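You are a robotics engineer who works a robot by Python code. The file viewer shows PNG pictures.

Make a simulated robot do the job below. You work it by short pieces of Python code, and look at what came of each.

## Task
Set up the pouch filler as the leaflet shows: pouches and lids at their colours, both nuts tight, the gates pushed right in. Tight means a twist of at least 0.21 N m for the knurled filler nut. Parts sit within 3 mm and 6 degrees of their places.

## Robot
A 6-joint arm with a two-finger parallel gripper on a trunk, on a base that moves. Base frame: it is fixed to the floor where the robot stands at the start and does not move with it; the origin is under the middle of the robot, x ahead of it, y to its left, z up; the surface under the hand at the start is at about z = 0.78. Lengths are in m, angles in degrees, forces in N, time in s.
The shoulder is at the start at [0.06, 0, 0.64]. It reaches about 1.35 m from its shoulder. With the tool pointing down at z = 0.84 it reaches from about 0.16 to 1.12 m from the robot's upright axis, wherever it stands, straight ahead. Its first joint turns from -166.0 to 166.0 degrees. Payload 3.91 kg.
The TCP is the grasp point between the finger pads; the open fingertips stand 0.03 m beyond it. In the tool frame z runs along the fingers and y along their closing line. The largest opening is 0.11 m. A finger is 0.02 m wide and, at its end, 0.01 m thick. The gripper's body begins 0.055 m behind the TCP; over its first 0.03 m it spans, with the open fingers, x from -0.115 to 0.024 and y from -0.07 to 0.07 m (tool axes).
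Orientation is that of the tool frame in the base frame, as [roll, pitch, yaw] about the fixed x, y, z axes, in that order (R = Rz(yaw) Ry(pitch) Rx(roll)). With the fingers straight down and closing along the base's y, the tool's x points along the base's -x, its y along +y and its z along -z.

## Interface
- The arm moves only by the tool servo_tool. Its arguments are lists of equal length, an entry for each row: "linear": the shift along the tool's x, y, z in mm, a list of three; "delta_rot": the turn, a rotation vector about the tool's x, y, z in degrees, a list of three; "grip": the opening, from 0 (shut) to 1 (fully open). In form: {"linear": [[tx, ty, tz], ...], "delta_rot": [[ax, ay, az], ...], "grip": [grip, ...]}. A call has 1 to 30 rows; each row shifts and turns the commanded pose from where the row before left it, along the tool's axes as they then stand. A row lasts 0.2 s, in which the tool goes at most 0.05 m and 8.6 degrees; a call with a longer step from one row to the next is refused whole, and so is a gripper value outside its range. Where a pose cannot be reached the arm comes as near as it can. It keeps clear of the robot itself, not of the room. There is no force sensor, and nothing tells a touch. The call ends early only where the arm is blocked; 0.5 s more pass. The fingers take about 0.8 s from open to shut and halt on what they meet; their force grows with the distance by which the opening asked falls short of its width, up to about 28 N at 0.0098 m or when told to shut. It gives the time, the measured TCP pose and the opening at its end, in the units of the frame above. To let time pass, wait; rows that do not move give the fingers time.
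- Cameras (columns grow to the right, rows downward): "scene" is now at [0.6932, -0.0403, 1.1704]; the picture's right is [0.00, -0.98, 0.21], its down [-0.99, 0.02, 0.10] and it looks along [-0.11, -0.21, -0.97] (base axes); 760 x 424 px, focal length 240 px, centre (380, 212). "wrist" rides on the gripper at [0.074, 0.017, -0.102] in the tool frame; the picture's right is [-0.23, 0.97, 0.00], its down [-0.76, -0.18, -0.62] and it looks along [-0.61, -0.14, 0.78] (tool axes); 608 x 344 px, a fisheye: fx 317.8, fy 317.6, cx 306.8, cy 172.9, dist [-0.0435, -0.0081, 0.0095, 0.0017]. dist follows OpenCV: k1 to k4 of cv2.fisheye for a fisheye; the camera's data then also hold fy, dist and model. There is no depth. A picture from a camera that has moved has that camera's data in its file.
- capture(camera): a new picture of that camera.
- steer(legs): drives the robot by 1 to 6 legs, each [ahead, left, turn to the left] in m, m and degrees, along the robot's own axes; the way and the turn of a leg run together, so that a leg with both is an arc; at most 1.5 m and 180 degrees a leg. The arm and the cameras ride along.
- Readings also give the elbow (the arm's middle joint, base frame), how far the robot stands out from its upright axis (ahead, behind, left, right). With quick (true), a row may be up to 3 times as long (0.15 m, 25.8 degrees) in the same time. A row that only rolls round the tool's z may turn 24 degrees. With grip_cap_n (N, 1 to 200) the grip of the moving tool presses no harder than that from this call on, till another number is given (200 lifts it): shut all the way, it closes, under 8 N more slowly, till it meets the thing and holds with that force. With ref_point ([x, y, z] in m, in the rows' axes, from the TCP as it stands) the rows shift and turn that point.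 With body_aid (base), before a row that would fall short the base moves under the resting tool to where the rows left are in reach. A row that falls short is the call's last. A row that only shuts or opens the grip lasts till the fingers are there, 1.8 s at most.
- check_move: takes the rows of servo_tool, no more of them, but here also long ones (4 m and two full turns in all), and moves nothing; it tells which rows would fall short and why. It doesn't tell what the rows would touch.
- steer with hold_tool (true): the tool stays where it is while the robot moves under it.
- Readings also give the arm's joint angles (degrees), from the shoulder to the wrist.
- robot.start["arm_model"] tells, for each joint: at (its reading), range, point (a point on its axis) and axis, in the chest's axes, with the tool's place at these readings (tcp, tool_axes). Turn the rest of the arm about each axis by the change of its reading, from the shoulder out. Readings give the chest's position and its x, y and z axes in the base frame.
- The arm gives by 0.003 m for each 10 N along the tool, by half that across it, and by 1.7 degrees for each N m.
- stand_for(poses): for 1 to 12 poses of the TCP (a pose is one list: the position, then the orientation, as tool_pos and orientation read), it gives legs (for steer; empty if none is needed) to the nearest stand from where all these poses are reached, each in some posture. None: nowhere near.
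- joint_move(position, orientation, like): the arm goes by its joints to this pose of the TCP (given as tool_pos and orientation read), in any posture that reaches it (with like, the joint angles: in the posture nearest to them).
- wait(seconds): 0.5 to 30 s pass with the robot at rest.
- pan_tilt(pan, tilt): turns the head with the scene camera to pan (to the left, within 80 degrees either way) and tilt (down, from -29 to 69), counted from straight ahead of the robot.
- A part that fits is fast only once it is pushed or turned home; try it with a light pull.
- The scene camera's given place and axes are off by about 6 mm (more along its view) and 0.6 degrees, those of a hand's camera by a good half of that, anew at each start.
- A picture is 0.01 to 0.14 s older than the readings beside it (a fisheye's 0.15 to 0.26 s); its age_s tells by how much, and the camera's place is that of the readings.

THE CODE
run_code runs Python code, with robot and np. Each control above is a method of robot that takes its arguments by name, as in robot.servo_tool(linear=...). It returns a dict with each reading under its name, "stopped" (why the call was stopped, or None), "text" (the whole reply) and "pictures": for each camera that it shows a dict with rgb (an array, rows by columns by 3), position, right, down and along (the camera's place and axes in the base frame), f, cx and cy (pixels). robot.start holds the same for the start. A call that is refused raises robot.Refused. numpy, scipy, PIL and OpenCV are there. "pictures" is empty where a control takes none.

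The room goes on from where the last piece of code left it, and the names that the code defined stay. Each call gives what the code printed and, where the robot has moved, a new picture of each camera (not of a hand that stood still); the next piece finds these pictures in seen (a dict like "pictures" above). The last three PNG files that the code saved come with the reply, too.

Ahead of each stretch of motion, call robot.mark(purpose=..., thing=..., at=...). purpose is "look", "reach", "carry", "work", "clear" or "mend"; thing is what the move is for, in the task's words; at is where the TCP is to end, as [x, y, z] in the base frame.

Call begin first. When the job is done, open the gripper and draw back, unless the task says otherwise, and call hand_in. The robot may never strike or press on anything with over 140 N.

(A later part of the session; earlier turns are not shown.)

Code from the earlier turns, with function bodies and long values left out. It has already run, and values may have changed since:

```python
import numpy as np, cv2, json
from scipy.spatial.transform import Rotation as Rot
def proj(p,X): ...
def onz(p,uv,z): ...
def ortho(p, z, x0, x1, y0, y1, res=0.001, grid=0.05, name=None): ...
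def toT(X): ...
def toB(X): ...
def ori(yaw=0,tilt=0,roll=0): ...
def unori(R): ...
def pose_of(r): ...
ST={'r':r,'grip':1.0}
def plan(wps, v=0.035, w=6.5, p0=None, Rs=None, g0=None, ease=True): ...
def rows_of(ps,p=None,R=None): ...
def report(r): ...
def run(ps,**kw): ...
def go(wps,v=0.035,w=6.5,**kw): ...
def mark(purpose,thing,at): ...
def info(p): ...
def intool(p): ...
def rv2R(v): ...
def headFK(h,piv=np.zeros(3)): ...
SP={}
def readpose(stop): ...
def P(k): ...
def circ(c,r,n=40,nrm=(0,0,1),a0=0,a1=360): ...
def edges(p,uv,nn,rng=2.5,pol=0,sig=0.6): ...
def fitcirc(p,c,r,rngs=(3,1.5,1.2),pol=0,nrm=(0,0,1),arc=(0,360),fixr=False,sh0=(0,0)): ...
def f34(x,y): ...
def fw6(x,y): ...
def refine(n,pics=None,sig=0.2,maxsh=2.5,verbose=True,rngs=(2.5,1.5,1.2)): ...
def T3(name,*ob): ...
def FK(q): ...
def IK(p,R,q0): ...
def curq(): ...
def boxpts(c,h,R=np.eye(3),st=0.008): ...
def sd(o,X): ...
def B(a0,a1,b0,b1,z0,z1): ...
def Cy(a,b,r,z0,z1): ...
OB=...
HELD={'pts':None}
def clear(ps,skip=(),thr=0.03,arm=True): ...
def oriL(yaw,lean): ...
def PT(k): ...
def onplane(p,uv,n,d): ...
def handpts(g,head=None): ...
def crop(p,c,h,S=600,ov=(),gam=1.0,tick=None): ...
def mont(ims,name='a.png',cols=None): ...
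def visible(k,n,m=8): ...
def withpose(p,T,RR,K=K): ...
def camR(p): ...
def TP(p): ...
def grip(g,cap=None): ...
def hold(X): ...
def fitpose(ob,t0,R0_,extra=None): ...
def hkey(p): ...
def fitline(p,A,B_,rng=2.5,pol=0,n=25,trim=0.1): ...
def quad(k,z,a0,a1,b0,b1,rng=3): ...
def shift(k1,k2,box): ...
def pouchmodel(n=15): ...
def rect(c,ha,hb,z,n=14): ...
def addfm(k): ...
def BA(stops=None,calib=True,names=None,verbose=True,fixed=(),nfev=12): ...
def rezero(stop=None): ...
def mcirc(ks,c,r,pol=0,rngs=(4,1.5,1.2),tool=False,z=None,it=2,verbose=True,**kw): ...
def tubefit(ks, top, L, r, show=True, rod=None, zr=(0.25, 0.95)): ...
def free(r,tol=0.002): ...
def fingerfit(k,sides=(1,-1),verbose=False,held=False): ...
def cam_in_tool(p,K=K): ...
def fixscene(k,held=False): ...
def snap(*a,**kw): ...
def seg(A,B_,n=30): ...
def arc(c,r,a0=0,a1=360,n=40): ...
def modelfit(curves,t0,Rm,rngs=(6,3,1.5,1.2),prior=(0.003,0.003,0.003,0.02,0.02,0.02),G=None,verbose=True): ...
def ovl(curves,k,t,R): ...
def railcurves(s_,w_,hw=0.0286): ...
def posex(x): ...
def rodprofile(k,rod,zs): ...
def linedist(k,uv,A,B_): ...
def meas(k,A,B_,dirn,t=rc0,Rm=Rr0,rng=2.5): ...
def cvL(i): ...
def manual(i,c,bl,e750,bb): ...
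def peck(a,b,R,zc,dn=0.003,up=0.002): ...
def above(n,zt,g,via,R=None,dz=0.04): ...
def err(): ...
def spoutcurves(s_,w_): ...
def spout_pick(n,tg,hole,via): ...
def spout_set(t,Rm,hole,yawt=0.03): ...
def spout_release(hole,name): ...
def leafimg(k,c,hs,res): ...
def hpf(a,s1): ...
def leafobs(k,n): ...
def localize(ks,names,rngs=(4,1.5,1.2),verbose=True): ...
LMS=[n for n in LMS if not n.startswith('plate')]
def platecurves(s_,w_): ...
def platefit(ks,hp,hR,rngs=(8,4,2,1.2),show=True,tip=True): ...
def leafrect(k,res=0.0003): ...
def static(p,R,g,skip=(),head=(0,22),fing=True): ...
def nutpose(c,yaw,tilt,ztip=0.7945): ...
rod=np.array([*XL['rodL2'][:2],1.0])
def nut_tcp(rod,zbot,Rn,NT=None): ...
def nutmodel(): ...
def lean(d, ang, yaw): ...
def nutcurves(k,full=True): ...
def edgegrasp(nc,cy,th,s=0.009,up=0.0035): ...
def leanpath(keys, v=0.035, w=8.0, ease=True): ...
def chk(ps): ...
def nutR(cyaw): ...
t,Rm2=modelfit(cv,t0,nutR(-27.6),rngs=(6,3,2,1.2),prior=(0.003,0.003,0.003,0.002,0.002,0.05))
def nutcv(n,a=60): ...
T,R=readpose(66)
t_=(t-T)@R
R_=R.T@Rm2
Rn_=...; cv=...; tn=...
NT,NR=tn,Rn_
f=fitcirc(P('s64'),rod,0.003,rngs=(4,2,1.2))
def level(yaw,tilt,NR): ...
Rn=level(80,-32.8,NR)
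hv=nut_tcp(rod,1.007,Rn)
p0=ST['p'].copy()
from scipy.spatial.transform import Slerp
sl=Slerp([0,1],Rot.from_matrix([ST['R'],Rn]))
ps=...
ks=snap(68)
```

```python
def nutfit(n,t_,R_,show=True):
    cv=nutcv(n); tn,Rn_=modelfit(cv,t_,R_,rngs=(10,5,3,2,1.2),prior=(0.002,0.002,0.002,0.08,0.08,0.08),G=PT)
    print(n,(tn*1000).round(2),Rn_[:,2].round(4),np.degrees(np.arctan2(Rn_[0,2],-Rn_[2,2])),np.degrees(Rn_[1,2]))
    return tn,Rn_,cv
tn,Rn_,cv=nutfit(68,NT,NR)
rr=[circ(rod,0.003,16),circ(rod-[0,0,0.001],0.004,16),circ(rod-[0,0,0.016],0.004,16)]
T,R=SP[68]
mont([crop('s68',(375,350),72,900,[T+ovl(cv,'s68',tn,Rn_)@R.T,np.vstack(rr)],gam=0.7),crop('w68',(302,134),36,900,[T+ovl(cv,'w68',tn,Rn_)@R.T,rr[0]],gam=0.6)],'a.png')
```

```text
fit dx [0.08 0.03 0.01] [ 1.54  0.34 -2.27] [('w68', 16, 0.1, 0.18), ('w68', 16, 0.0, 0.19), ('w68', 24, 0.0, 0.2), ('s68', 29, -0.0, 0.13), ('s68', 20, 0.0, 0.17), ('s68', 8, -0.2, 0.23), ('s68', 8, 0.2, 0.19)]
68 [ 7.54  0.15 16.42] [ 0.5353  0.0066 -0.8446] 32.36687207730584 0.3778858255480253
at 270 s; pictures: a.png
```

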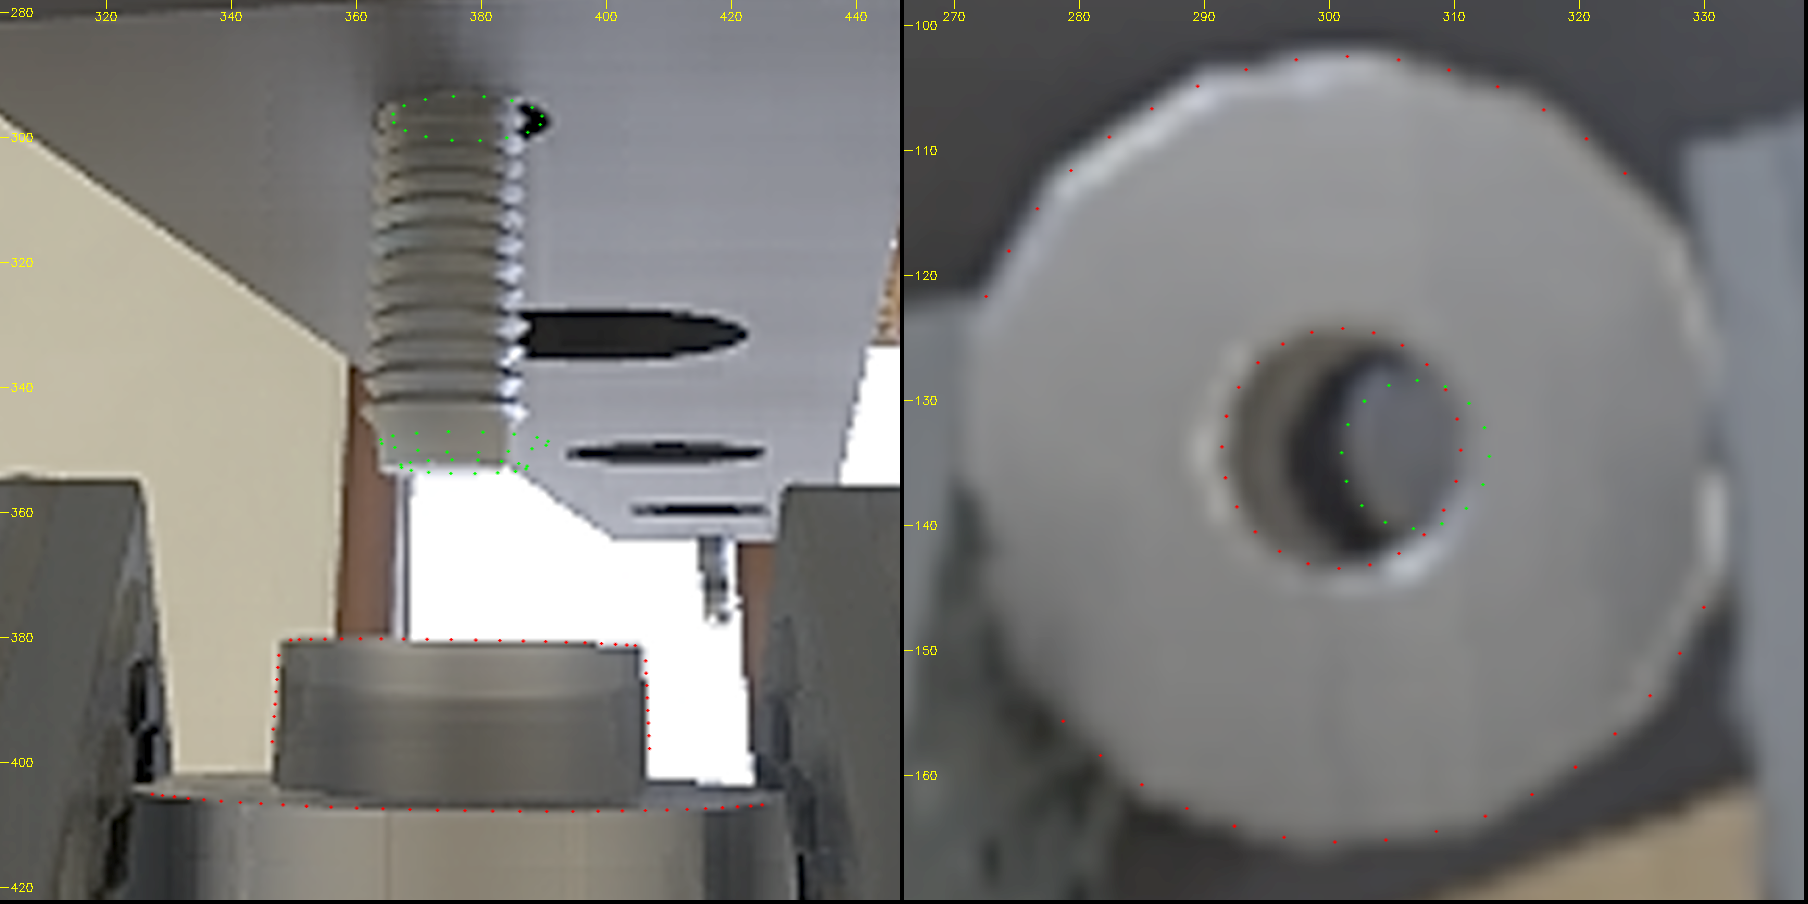

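```python
NT,NR=tn,Rn_
def rodside(k,rod,zs=np.arange(0.987,0.9985,0.0002),hw=22):
    # lateral offset of the threaded rod in a side view, by mirror symmetry of its outline
    p=P(k); g=cv2.cvtColor(p['rgb'],cv2.COLOR_RGB2GRAY).astype(np.float32); d=rod-p['position']; d[2]=0; d/=np.linalg.norm(d); lat=np.array([-d[1],d[0],0])
    us=np.arange(-0.008,0.00801,0.00005); X=np.array([rod[0],rod[1],0])+us[None,:,None]*lat+zs[:,None,None]*np.array([0,0,1.]); uv=proj(p,X).astype(np.float32)
    return cv2.remap(p['rgb'],uv[...,0],uv[...,1],cv2.INTER_CUBIC),lat
im,lat=rodside('s68',rod,np.arange(1.014,0.982,-0.00005)); print(lat)
im=np.ascontiguousarray(im); 
for u in range(0,321,20): cv2.line(im,(u,0),(u,12),(255,255,0),1); cv2.line(im,(u,270),(u,282),(255,0,0),1); cv2.line(im,(u,440),(u,446),(255,0,0),1)
cv2.line(im,(160,0),(160,640),(255,0,0),1)
nb=T+R@(NT-0.015*NR[:,2]); print('nut bottom',nb,'axis',R@NR[:,2])
w=ortho(P('w68'),1.0,rod[0]-0.008,rod[0]+0.008,rod[1]-0.008,rod[1]+0.008,res=0.000025,grid=0.002)
mont([cv2.resize(im,None,fx=1.5,fy=1.5),(255*(w/255.)**0.6).astype(np.uint8)],'a.png')
```

```text
[ 0.98372922 -0.17965752  0.        ]
nut bottom [0.4890707  0.04166749 1.00680711] axis [-0.00528274  0.01016353  0.9999344 ]
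at 270 s; pictures: a.png
```

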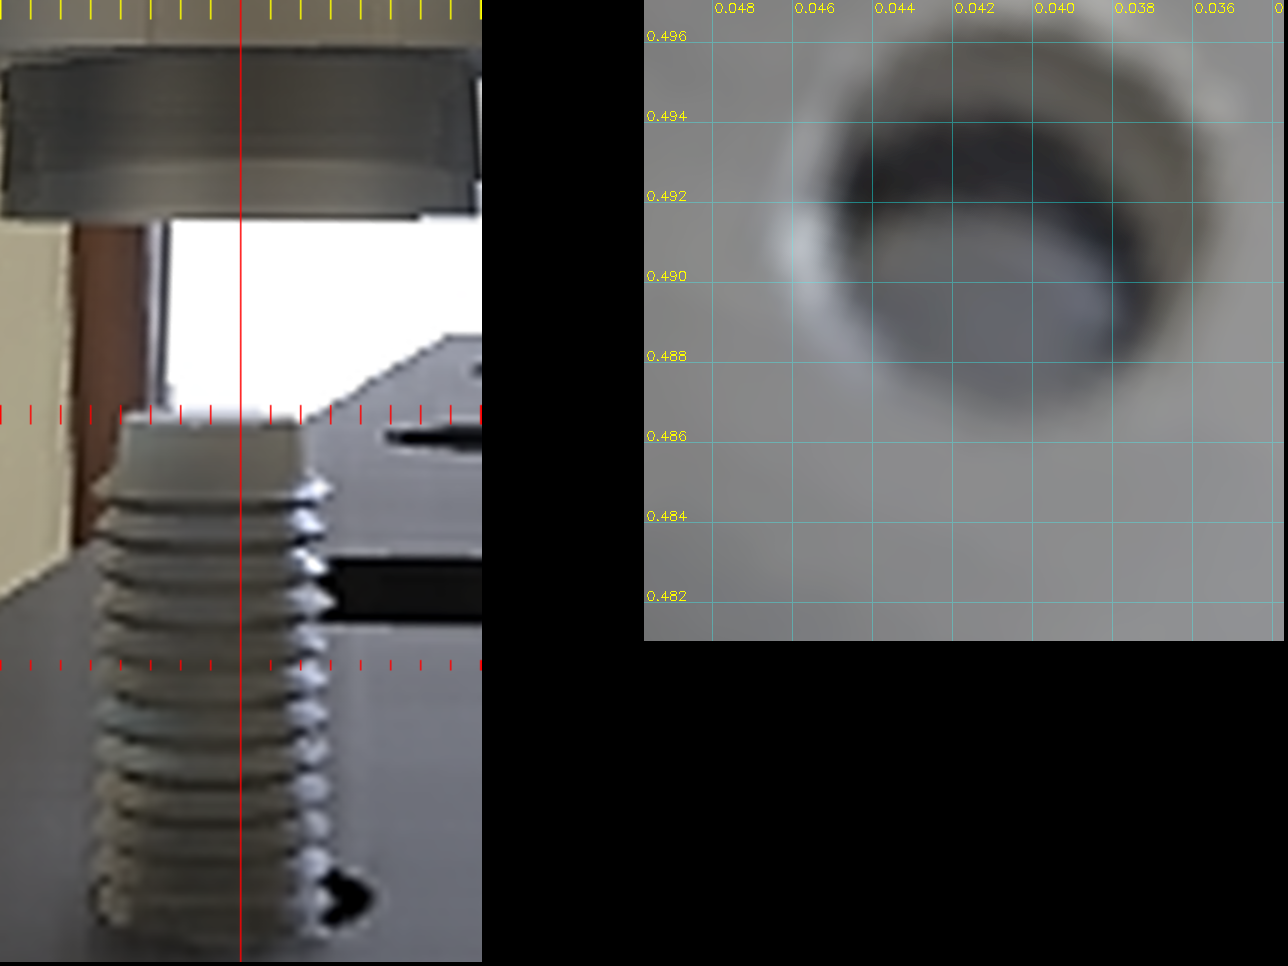

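```python
rod=np.array([0.4881,0.0416,1.0]); p0=ST['p'].copy()
mark('carry','knurled nut',p0+[-0.001,0,-0.012])
go([(p0+[-0.001,0,-0.005],None,0,0.004),(p0+[-0.001,0,-0.0088],None,0,0.002)])
def nutlook(n,show=True):
    global NT,NR
    ks=snap(n); localize(ks,LMS); NT,NR,cv=nutfit(n,NT,NR); T,R=SP[n]; nb=T+R@(NT-0.015*NR[:,2]); print('nut bottom',nb.round(4),'axis',(R@NR[:,2]).round(3))
    im,lat=rodside(ks[0],rod,np.arange(1.014,0.982,-0.00005)); im=np.ascontiguousarray(im); cv2.line(im,(160,0),(160,640),(255,0,0),1)
    mont([cv2.resize(im,None,fx=1.2,fy=1.2),crop(ks[0],(375,365),60,600,[T+ovl(cv,ks[0],NT,NR)@R.T],gam=0.7),crop(ks[1],(302,134),36,600,[T+ovl(cv,ks[1],NT,NR)@R.T,circ(rod,0.0037,16)],gam=0.6)],'a.png')
nutlook(69)
```

```text
t=271.1 tcp [0.49   0.0568 1.0246] ypr [ 80.  -32.9  -0.1] err_mm [-0.9  0.2  1.6] w 0.0254 J [-3.5, -11.7, 0.0, 109.9, -28.8, 97.7, -61.4] 
pics ['s69', 'w69'] pose [0.4902 0.0561 1.0225] [ 79.95 -32.88  -0.15] vs cmd [-0.7 -0.5 -0.4] w 0.0254 head [0.1, 21.9]
loc 69 6 bad [] vs read [ 0.3 -0.   0.7] [ 0.   -0.04 -0.02] vs cmd [-0.4 -0.5  0.2]
fit dx [-0.02 -0.04  0.01] [ 1.55 -0.06 -2.53] [('w69', 16, 0.1, 0.19), ('w69', 16, 0.1, 0.28), ('w69', 24, 0.0, 0.11), ('s69', 29, 0.0, 0.12), ('s69', 20, 0.1, 0.17), ('s69', 8, -0.1, 0.11), ('s69', 8, 0.1, 0.15)]
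69 [ 7.52  0.11 16.42] [ 0.5365  0.0058 -0.8439] 32.4450802007779 0.3298084883934601
nut bottom [0.4879 0.041  0.9985] axis [-0.007  0.009  1.   ]
at 272 s; pictures: scene, wrist, a.png
```

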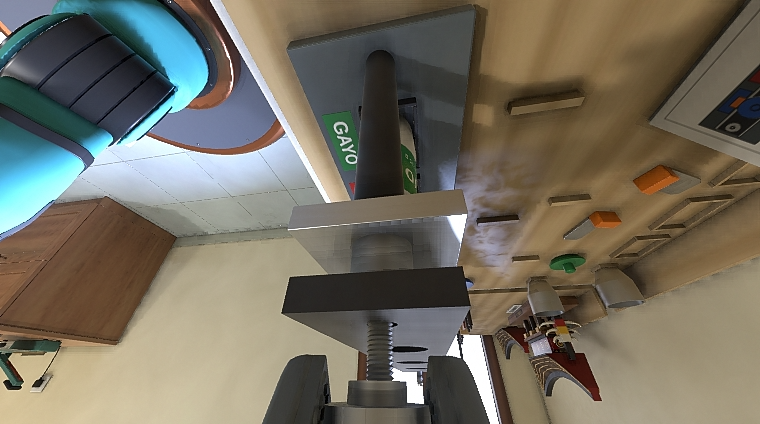

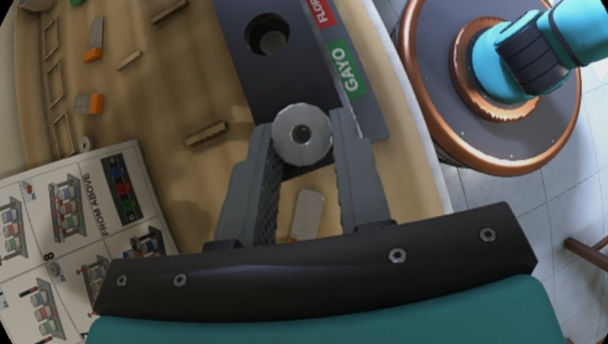

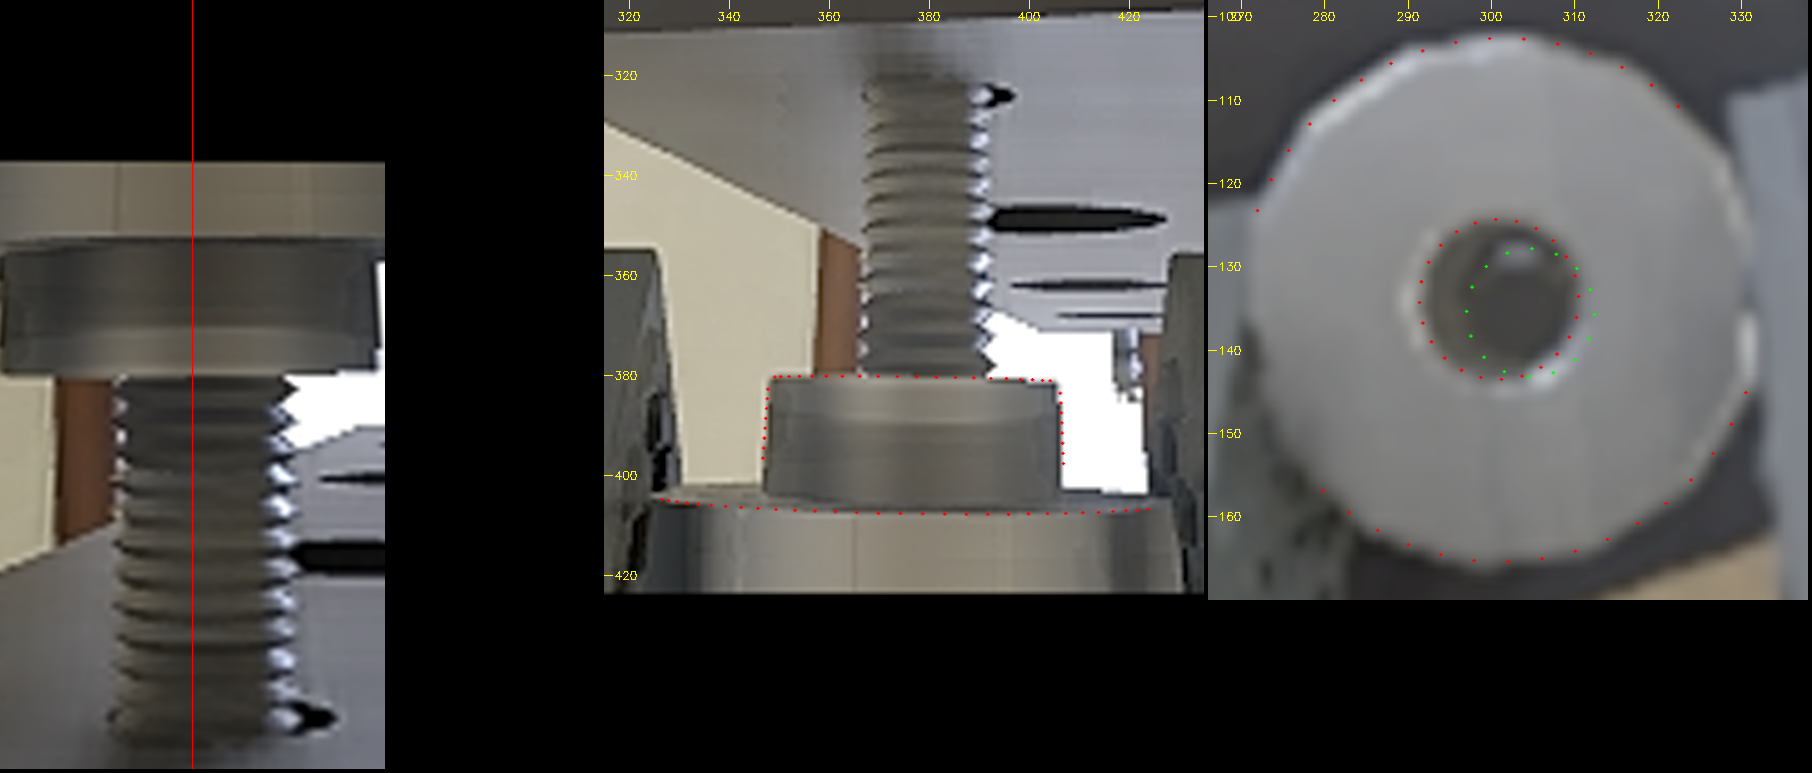

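```python
p0=ST['p'].copy()
go([(p0+[0.0005,0.0001,-0.001],None,0,0.002),(p0+[0.0005,0.0001,-0.005],None,0,0.002)])
nutlook(70)
```

```text
t=272.7 tcp [0.4914 0.0574 1.0177] ypr [ 80.  -32.9   0. ] err_mm [ 0.   0.7 -0.3] w 0.0254 J [-3.6, -11.6, 0.0, 110.4, -28.8, 97.2, -61.0] 
pics ['s70', 'w70'] pose [0.491  0.0566 1.0184] [ 7.997e+01 -3.287e+01 -6.000e-02] vs cmd [-0.4 -0.1  0.4] w 0.0254 head [0.1, 21.9]
loc 70 6 bad [] vs read [-0.4  0.2 -0.2] [0.   0.02 0.  ] vs cmd [-0.7  0.1  0.2]
fit dx [-0.01  0.02 -0.01] [ 0.56  0.04 -0.78] [('w70', 16, 0.2, 0.22), ('w70', 16, 0.2, 0.27), ('w70', 24, -0.0, 0.09), ('s70', 28, -0.0, 0.13), ('s70', 20, 0.1, 0.15), ('s70', 8, -0.0, 0.08), ('s70', 8, -0.0, 0.13)]
70 [ 7.51  0.12 16.42] [ 0.536   0.0067 -0.8442] 32.41194198105249 0.3865007684051787
nut bottom [0.4879 0.0417 0.9935] axis [-0.006  0.009  1.   ]
at 273 s; pictures: scene, wrist, a.png
```

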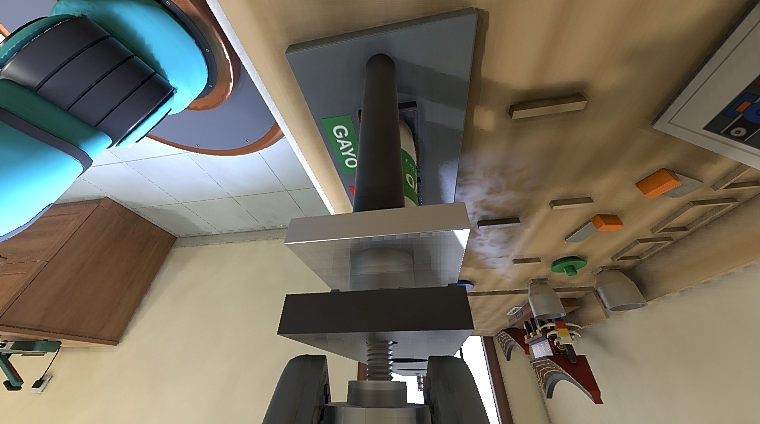

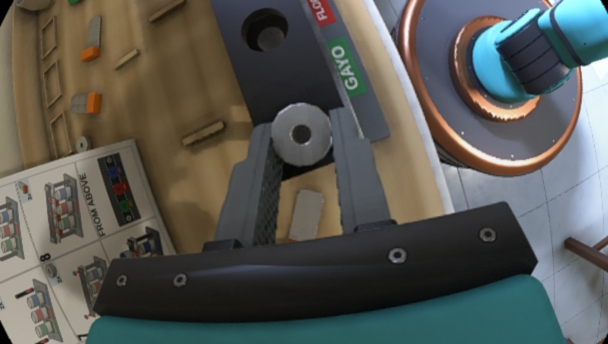

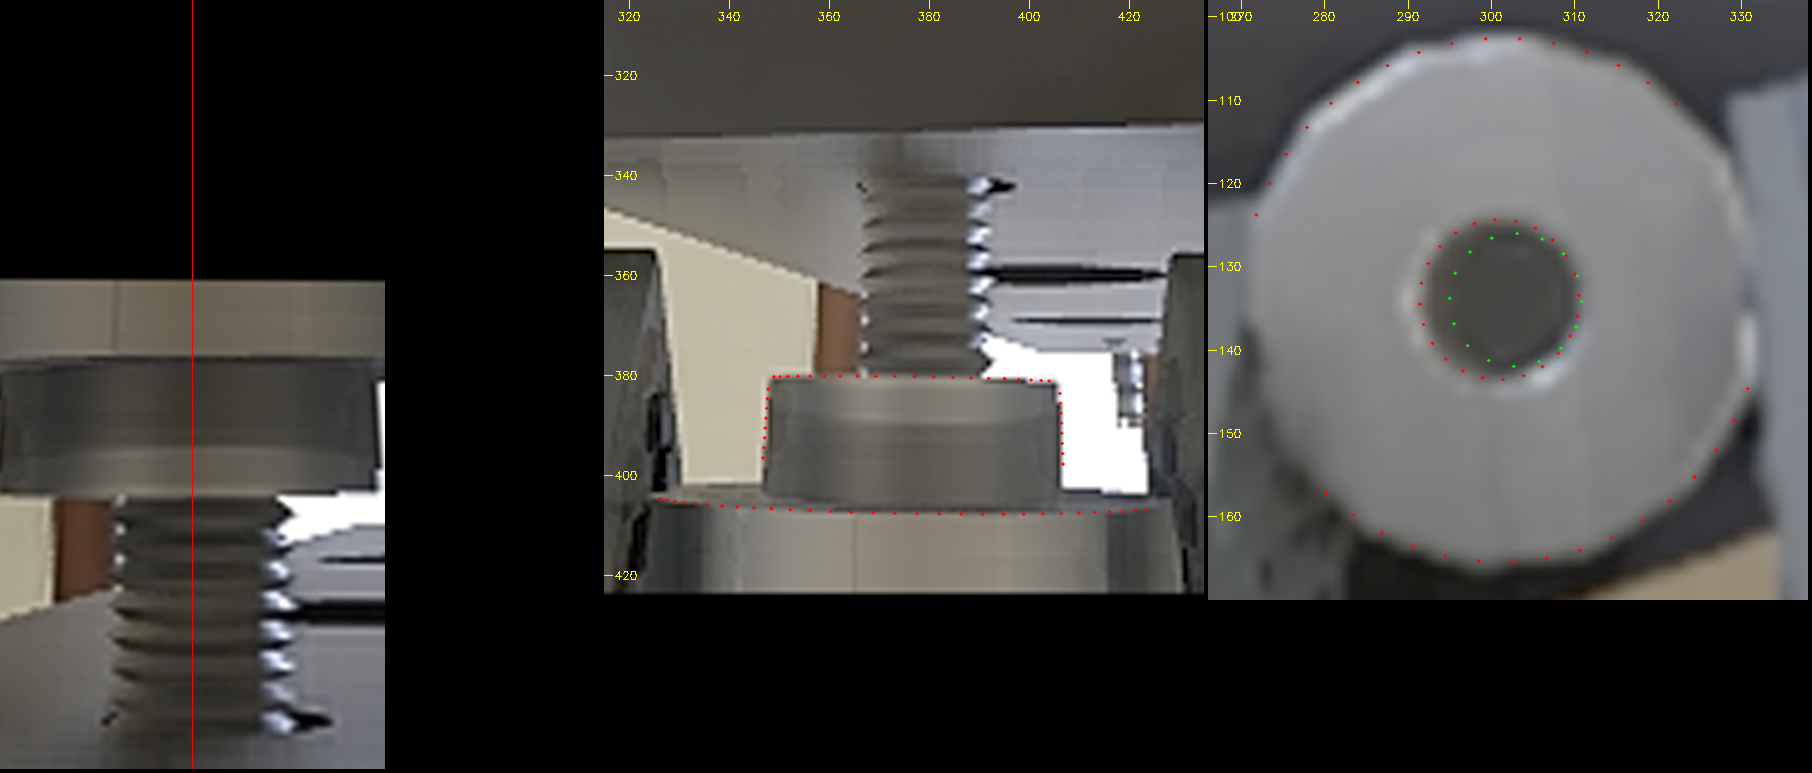

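```python
p0=ST['p'].copy(); R0_=ST['R'].copy()
go([(p0+[0.0003,0,-0.002],None,0,0.002)])
grip(0.38); HELD['pts']=None
ks=snap(71); localize(ks,LMS)
mont([crop('s71',(375,365),60,800,gam=0.7),crop('w71',(302,134),50,800,gam=0.6)],'a.png')
```

```text
t=273.8 tcp [0.4909 0.0576 1.0162] ypr [ 80.  -32.9   0. ] err_mm [-0.8  0.9  0.2] w 0.0254 J [-3.5, -11.5, 0.0, 110.5, -28.7, 97.0, -61.0] 
t=274.8 tcp [0.4908 0.0579 1.0163] ypr [ 80.  -32.9   0.1] err_mm [-0.8  1.2  0.3] w 0.0414 J [-3.6, -11.5, 0.0, 110.5, -28.7, 97.0, -61.0] 
pics ['s71', 'w71'] pose [0.491  0.0572 1.0163] [ 7.997e+01 -3.289e+01  6.000e-02] vs cmd [-0.7  0.5  0.3] w 0.0414 head [0.1, 21.9]
loc 71 6 bad [] vs read [0.1 0.  0. ] [ 0.   -0.    0.01] vs cmd [-0.6  0.5  0.4]
at 275 s; pictures: scene, wrist, a.png
```

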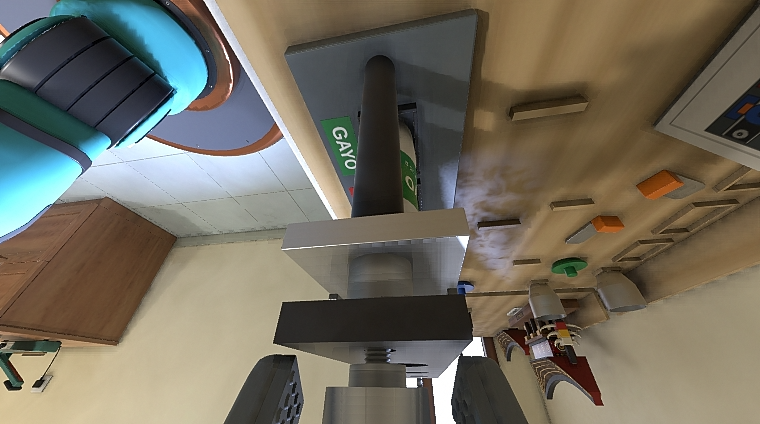

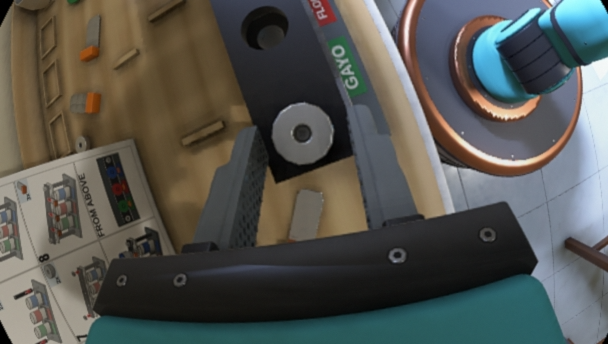

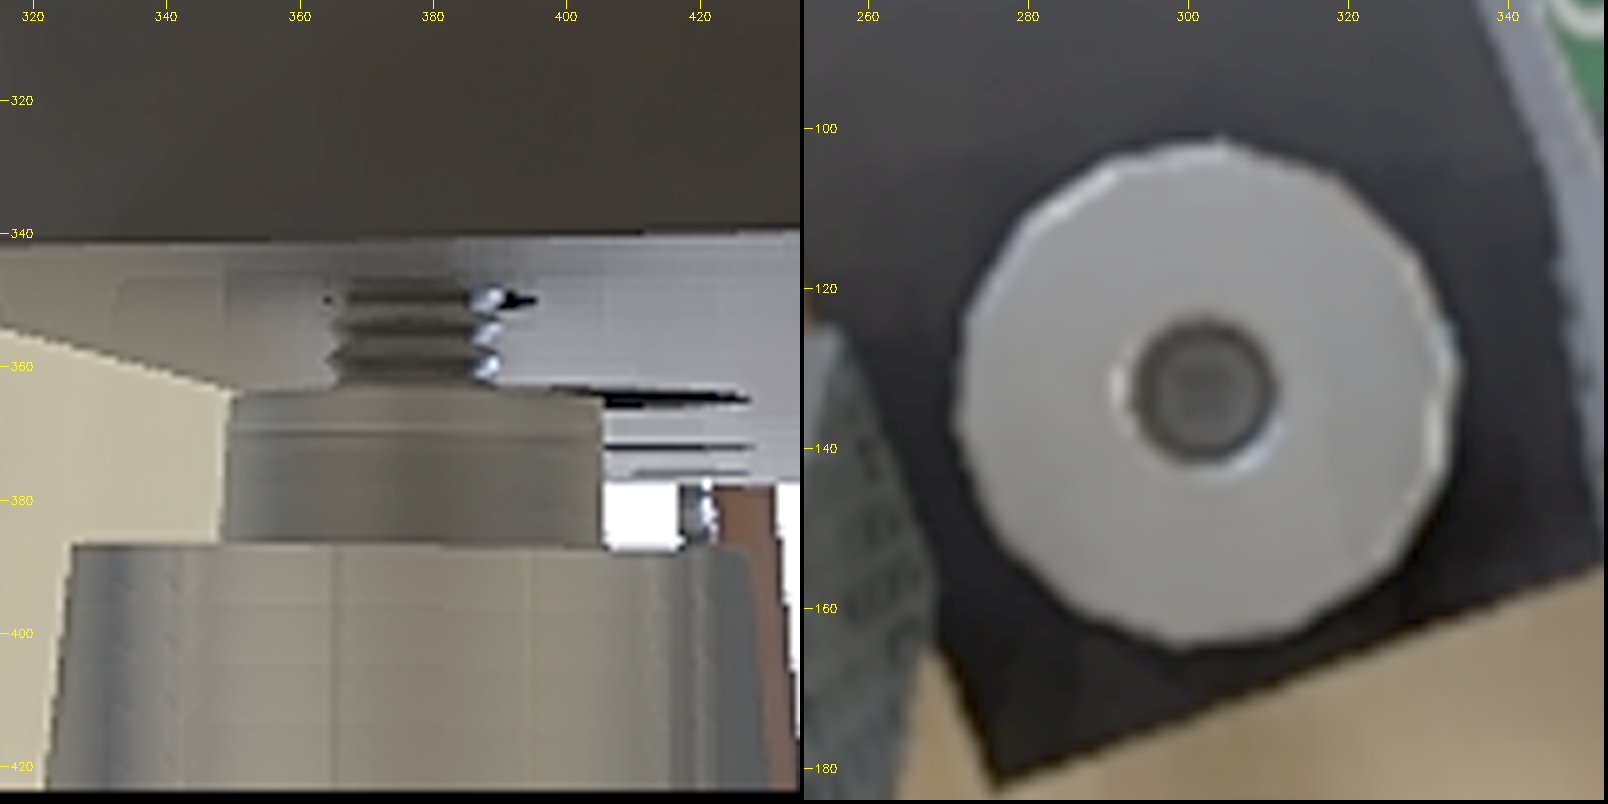

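```python
T,R=SP[71]
cv=nutcv(71)+[('w71',arc([0,0,0],0.0138,60,120,8)),('w71',arc([0,0,0],0.0138,240,300,8))]
t,Rm=modelfit(cv,np.array([0.488,0.0418,1.0028]),R@NR,rngs=(6,3,2,1.2),prior=(0.002,0.002,0.002,0.05,0.05,0.05)); print(t,Rm[:,2])
pcv=[('s71',seg([-0.022,0.170,0],[0.022,0.170,0])),('s71',seg([-0.022,0.170,-0.01],[0.022,0.170,-0.01])),('w71',seg([-0.02,0.170,0],[0.02,0.170,0])),('w71',seg([0.024,0.168,0],[0.024,0.08,0])),('w71',seg([-0.024,0.13,0],[-0.024,0.08,0])),('w71',arc([0,0.088,0],0.0133,0,360,30)),('s71',seg([0.024,0.170,-0.001],[0.024,0.170,-0.009],8)),('s71',seg([-0.024,0.170,-0.001],[-0.024,0.170,-0.009],8))]
tp,Rp=modelfit(pcv,np.array([0.4888,-0.110,0.9843]),np.eye(3),rngs=(6,3,2,1.2),prior=(0.002,0.002,0.002,0.003,0.01,0.005)); print(tp+Rp@[0,0.1521,0],np.degrees(Rot.from_matrix(Rp).as_rotvec()))
mont([crop('s71',(375,340),110,900,[ovl(cv,'s71',t,Rm),ovl(pcv,'s71',tp,Rp)],gam=0.7),crop('w71',(290,100),100,900,[ovl(cv,'w71',t,Rm),ovl(pcv,'w71',tp,Rp)],gam=0.6)],'a.png')
```

```text
fit dx [ 0.28 -0.04  0.19] [0.08 0.15 0.11] [('w71', 16, 0.3, 0.29), ('w71', 16, 0.2, 0.29), ('w71', 24, -0.1, 0.11), ('s71', 30, 0.0, 0.1), ('s71', 20, 0.1, 0.21), ('s71', 8, -0.1, 0.16), ('s71', 8, -0.1, 0.18), ('w71', 8, 0.3, 0.33), ('w71', 8, 0.1, 0.16)]
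[0.48827999 0.04175582 1.00298971] [-0.00185548  0.00788069  0.99996723]
fit dx [ 0.03 -0.07 -0.31] [ 0.08  0.04 -0.07] [('s71', 30, 0.0, 0.09), ('s71', 30, -0.0, 0.12), ('w71', 29, 0.1, 0.13), ('w71', 28, -0.0, 0.1), ('w71', 28, 0.1, 0.12), ('w71', 28, -0.1, 0.18), ('s71', 8, 0.2, 0.22), ('s71', 8, -0.2, 0.2)]
[0.48902153 0.04203014 0.98418841] [ 0.07507102  0.03934449 -0.07286985]
at 275 s; pictures: a.png
```

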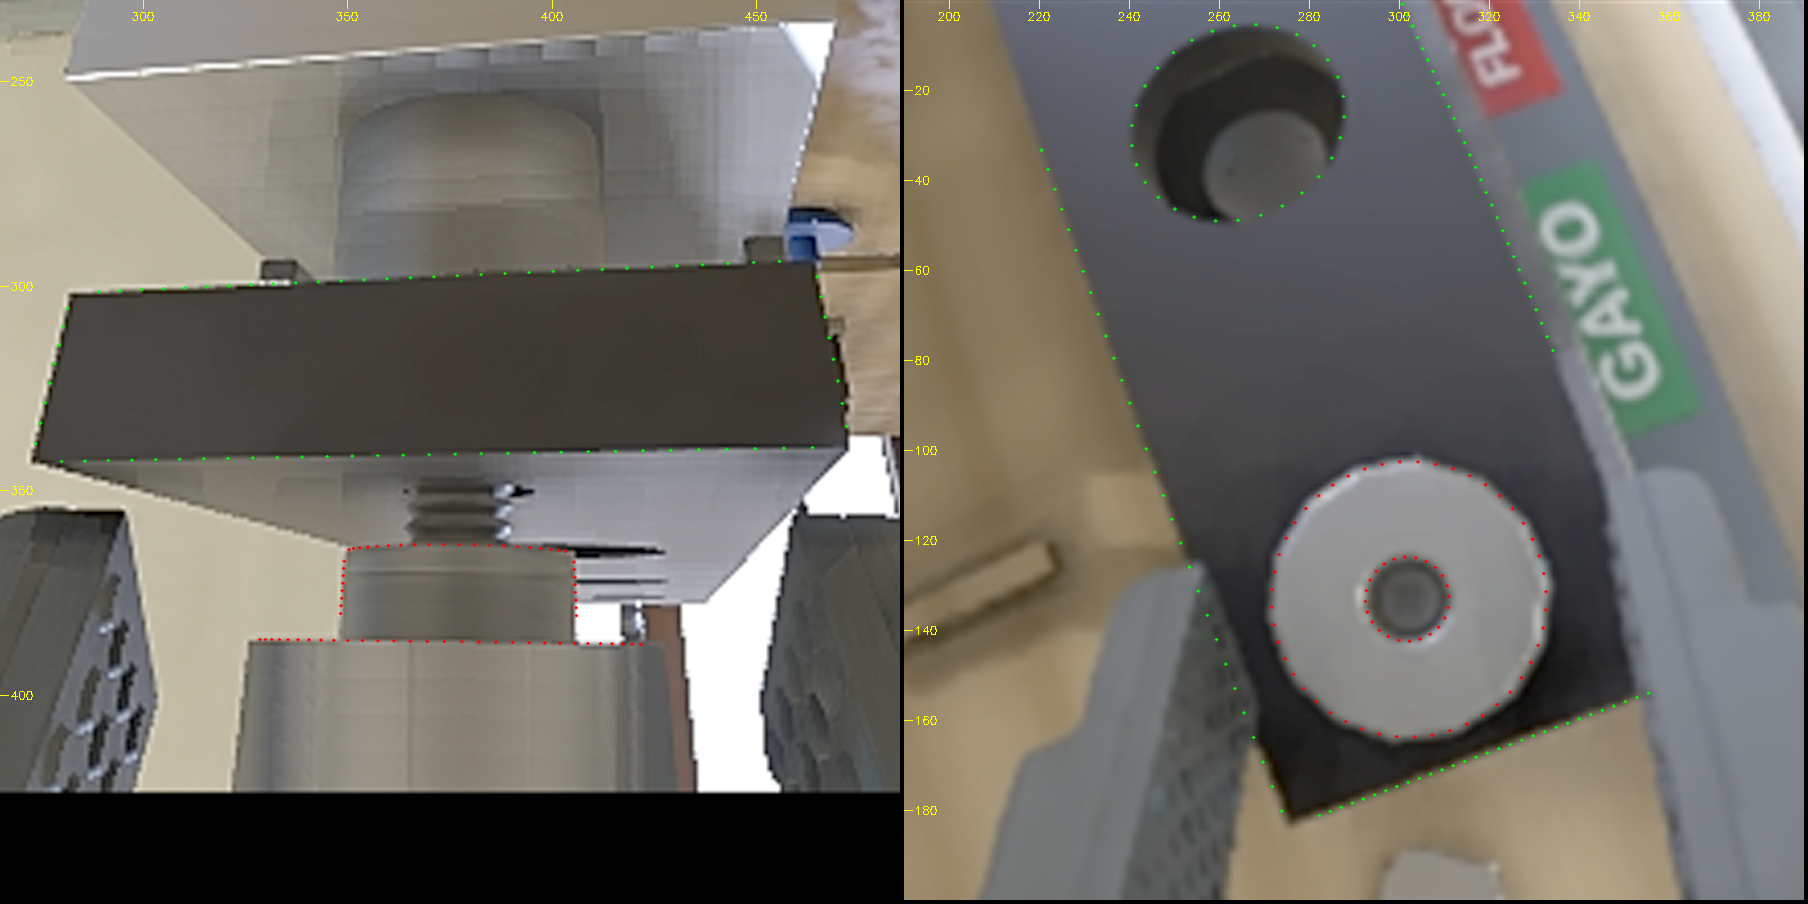

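```python
nutL=np.array([0.4883,0.0418,1.003]); OB['nutL']=Cy(nutL[0],nutL[1],0.014,0.988,1.003)
tg=np.array([nutL[0],nutL[1],1.0175])
q,er=IK(tg,ori(80),curq()); print(q); yawmax=80+(q[-1]+168); print(yawmax)
p0=ST['p'].copy(); R0_=ST['R'].copy(); piv0=p0+R0_@np.array([0.004,0,0.022]); 
keys=[]
for s_,dz in[(0,0),(0.25,0.002),(0.6,0.002),(1,0)]:
    ang=32.7*(1-s_); yw=80.2+(yawmax-80.2)*s_; Rk=lean(yw,ang,yw)
    pv=(1-s_)*piv0+s_*(tg+[0,0,-0.022]); off=np.array([0.004*(1-s_),0,0.022])
    keys.append((p0 if s_==0 else pv-Rk@off+[0,0,dz],yw,ang,yw,0.38))
ps=leanpath(keys,w=7.5); clear(ps); chk(ps)
```

```text
[ 1.14415831e+01 -1.58432080e+01  1.10740408e+02  1.34161567e-03
  8.50937670e+01 -7.65411120e+01]
171.458888004216
rows 14 endq [  11.  -16.  111.    0.   85. -168.] fing-plate 2@0; fing-nutL 6@4; fing-sp1 16@13; fing-bossL 16@0; fing-rodL 17@13; fing-rail 25@0
every row is in reach
at 275 s; pictures: scene, wrist
```

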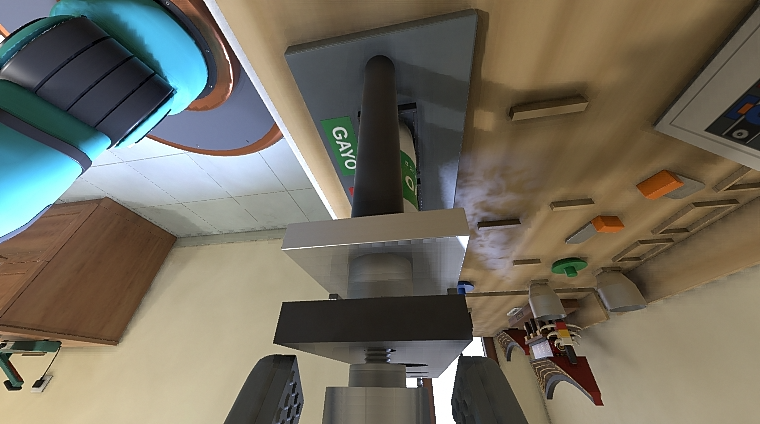

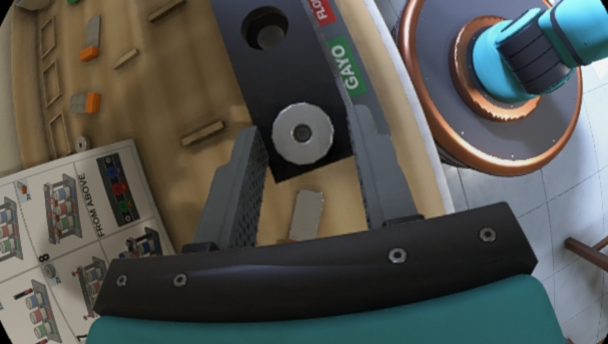

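```python
keys=[]
for s_,dz in[(0,0),(0.12,0.005),(0.6,0.006),(1,0.0005)]:
    ang=32.7*(1-s_); yw=80.2+(yawmax-80.2)*s_; Rk=lean(yw,ang,yw)
    pv=(1-s_)*piv0+s_*(tg+[0,0,-0.022]); off=np.array([0.004*(1-s_),0,0.022])
    keys.append((p0 if s_==0 else pv-Rk@off+[0,0,dz],yw,ang,yw,0.38 if s_==0 else 0.42))
ps=leanpath(keys,w=7.5); clear(ps)
mark('reach','knurled nut',tg); run(ps)
ks=snap(72); localize(ks,LMS); print(ST['r']['stands out'],ST['r']['tool_pos'])
def nuttool(n,guess,verbose=True):
    ks=['s%d'%n,'w%d'%n]
    cv=[(ks[1],arc([0,0,0],0.0139,0,360,48)),(ks[1],arc([0,0,0],0.0042,0,360,24)),(ks[0],arc([0,0,0],0.0138,120,240,24)),(ks[0],arc([0,0,0.010],0.0138,120,240,24))]
    t,Rm=modelfit(cv,guess,np.eye(3),rngs=(8,4,2,1.2),prior=(0.002,0.002,0.002,0.02,0.02,0.001),G=PT,verbose=verbose)
    print('nut top in tool',(t*1000).round(2),np.degrees(Rot.from_matrix(Rm).as_rotvec()).round(1),'world',(SP[n][0]+SP[n][1]@t).round(4)); return t,Rm,cv
T,R=SP[72]; t,Rm,cv=nuttool(72,(nutL-T)@R)
mont([crop(PT('s72'),(378,370),70,800,[ovl(cv,'s72',t,Rm)],gam=0.7),crop(PT('w72'),(302,150),50,800,[ovl(cv,'w72',t,Rm)],gam=0.6)],'a.png')
```

```text
rows 14 endq [  11.  -16.  111.    0.   85. -168.] fing-plate 3@0; fing-nutL 7@0; fing-sp1 15@13; fing-bossL 18@0; fing-rodL 18@0; fing-rail 26@0
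t=278.6 tcp [0.4879 0.0418 1.0183] ypr [ 1.718e+02 -1.000e-01  0.000e+00] err_mm [-0.4 -0.   0.3] w 0.0468 J [11.4, -16.1, 0.0, 110.9, 0.0, 85.1, -168.3] 
pics ['s72', 'w72'] pose [0.4887 0.0411 1.0175] [ 1.7176e+02 -1.1000e-01  6.0000e-02] vs cmd [ 0.4 -0.7 -0.5] w 0.0468 head [0.1, 21.9]
loc 72 2 bad [] vs read [-0.2  0.3  0.1] [ 0.01 -0.    0.02] vs cmd [ 0.2 -0.4 -0.4]
[0.569, 0.305, 0.305, 0.305] [0.4823, -0.0851, 1.0184]
fit dx [ 0.79  0.94 -0.09] [ 0.43 -0.24  0.  ] [('w72', 36, 0.1, 0.31), ('w72', 24, 0.0, 0.11), ('s72', 10, 0.1, 0.24), ('s72', 24, -0.1, 0.2)]
nut top in tool [ 0.49  0.52 14.53] [ 0.4 -0.2  0. ] world [0.4889 0.0408 1.0031]
at 279 s; pictures: scene, wrist, a.png
```

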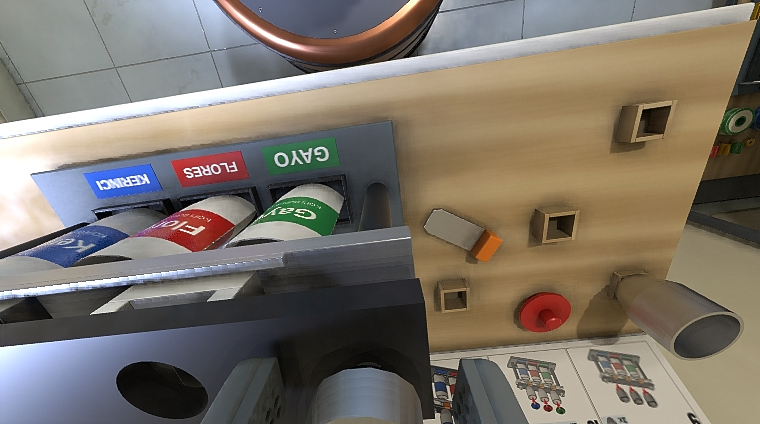

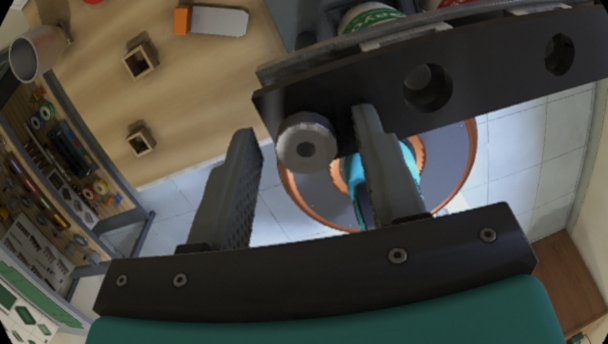

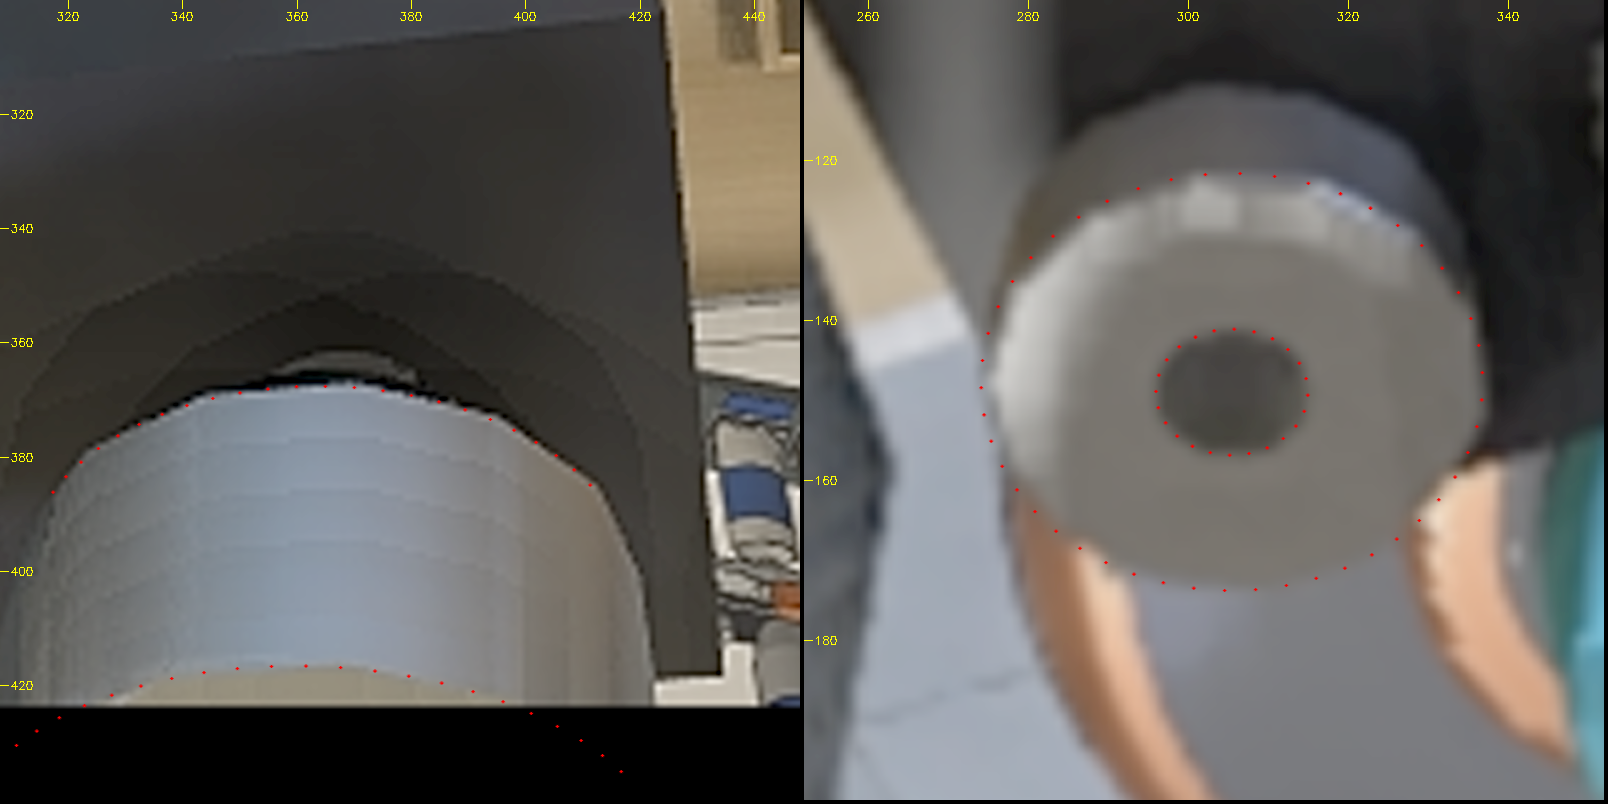

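```python
def rollrows(deg,step=22,g=None,ease=True):
    g=ST['grip'] if g is None else g
    n=int(np.ceil(abs(deg)/step+(1 if ease else 0))); w_=np.ones(n)
    if ease and n>2: w_[0]=w_[-1]=0.5
    return [(ST['p'].copy(),ST['R']@rv2R(np.array([0,0,np.radians(a)])),g) for a in np.cumsum(w_)/w_.sum()*deg]
def yawlag(r):
    return np.degrees(Rot.from_matrix(ST['R'].T@pose_of(r)[1]).as_rotvec()).round(2)
p0=ST['p']+ST['R']@np.array([t[0],t[1],0])
mark('work','knurled nut',p0)
go([(p0,None,0.33)]); grip(0,12)
r=run([(p0+[0,0,-0.0007],ST['R'],0)]); print(yawlag(r))
r=run(rollrows(120)); print(yawlag(r))
ks=snap(73); localize(ks,LMS); print(ST['r']['stands out'],ST['r']['tool_pos'])
t,Rm,cv=nuttool(73,t)
mont([crop(PT('s73'),(378,370),70,800,[ovl(cv,'s73',t,Rm)],gam=0.7),crop(PT('w73'),(302,150),50,800,[ovl(cv,'w73',t,Rm)],gam=0.6)],'a.png')
```

```text
t=279.9 tcp [0.4899 0.0422 1.0177] ypr [ 1.718e+02 -0.000e+00  1.000e-01] err_mm [ 1.2  1.  -0.3] w 0.0362 J [11.5, -16.0, 0.0, 110.8, -0.1, 85.2, -168.3] 
t=280.8 tcp [0.4898 0.0423 1.0179] ypr [ 1.717e+02 -1.000e-01  1.000e-01] err_mm [ 1.1  1.1 -0.1] w 0.0257 J [11.5, -16.1, 0.0, 110.8, -0.1, 85.1, -168.3] 
t=281.1 tcp [0.4898 0.0423 1.0179] ypr [ 1.717e+02 -1.000e-01  1.000e-01] err_mm [1.1 1.1 0.6] w 0.0255 J [11.4, -16.1, 0.0, 110.8, -0.1, 85.1, -168.3] 
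[-0.1   0.1  -0.24]
t=283.1 tcp [0.4886 0.0411 1.0167] ypr [51.5 -0.1 -0.2] err_mm [-0.2 -0.1 -0.6] w 0.0255 J [11.4, -16.1, 0.0, 110.9, -0.1, 85.1, -48.1] 
[ 0.2   0.1  -0.04]
pics ['s73', 'w73'] pose [0.4885 0.0414 1.0171] [51.46 -0.12 -0.11] vs cmd [-0.2  0.1 -0.2] w 0.0255 head [0.1, 21.9]
loc 73 3 bad [] vs read [-0.2  0.2 -0.2] [0.01 0.02 0.  ] vs cmd [-0.4  0.3 -0.4]
[0.595, 0.305, 0.305, 0.305] [0.4827, -0.0859, 1.0167]
fit dx [-0.75 -0.49 -0.  ] [ 0.04 -0.29  0.  ] [('w73', 41, 0.0, 0.18), ('w73', 24, -0.0, 0.12), ('s73', 15, 0.2, 0.32), ('s73', 24, -0.0, 0.31)]
nut top in tool [-0.26  0.03 14.53] [ 0.  -0.3  0. ] world [0.4884 0.0417 1.0024]
at 284 s; pictures: scene, wrist, a.png
```

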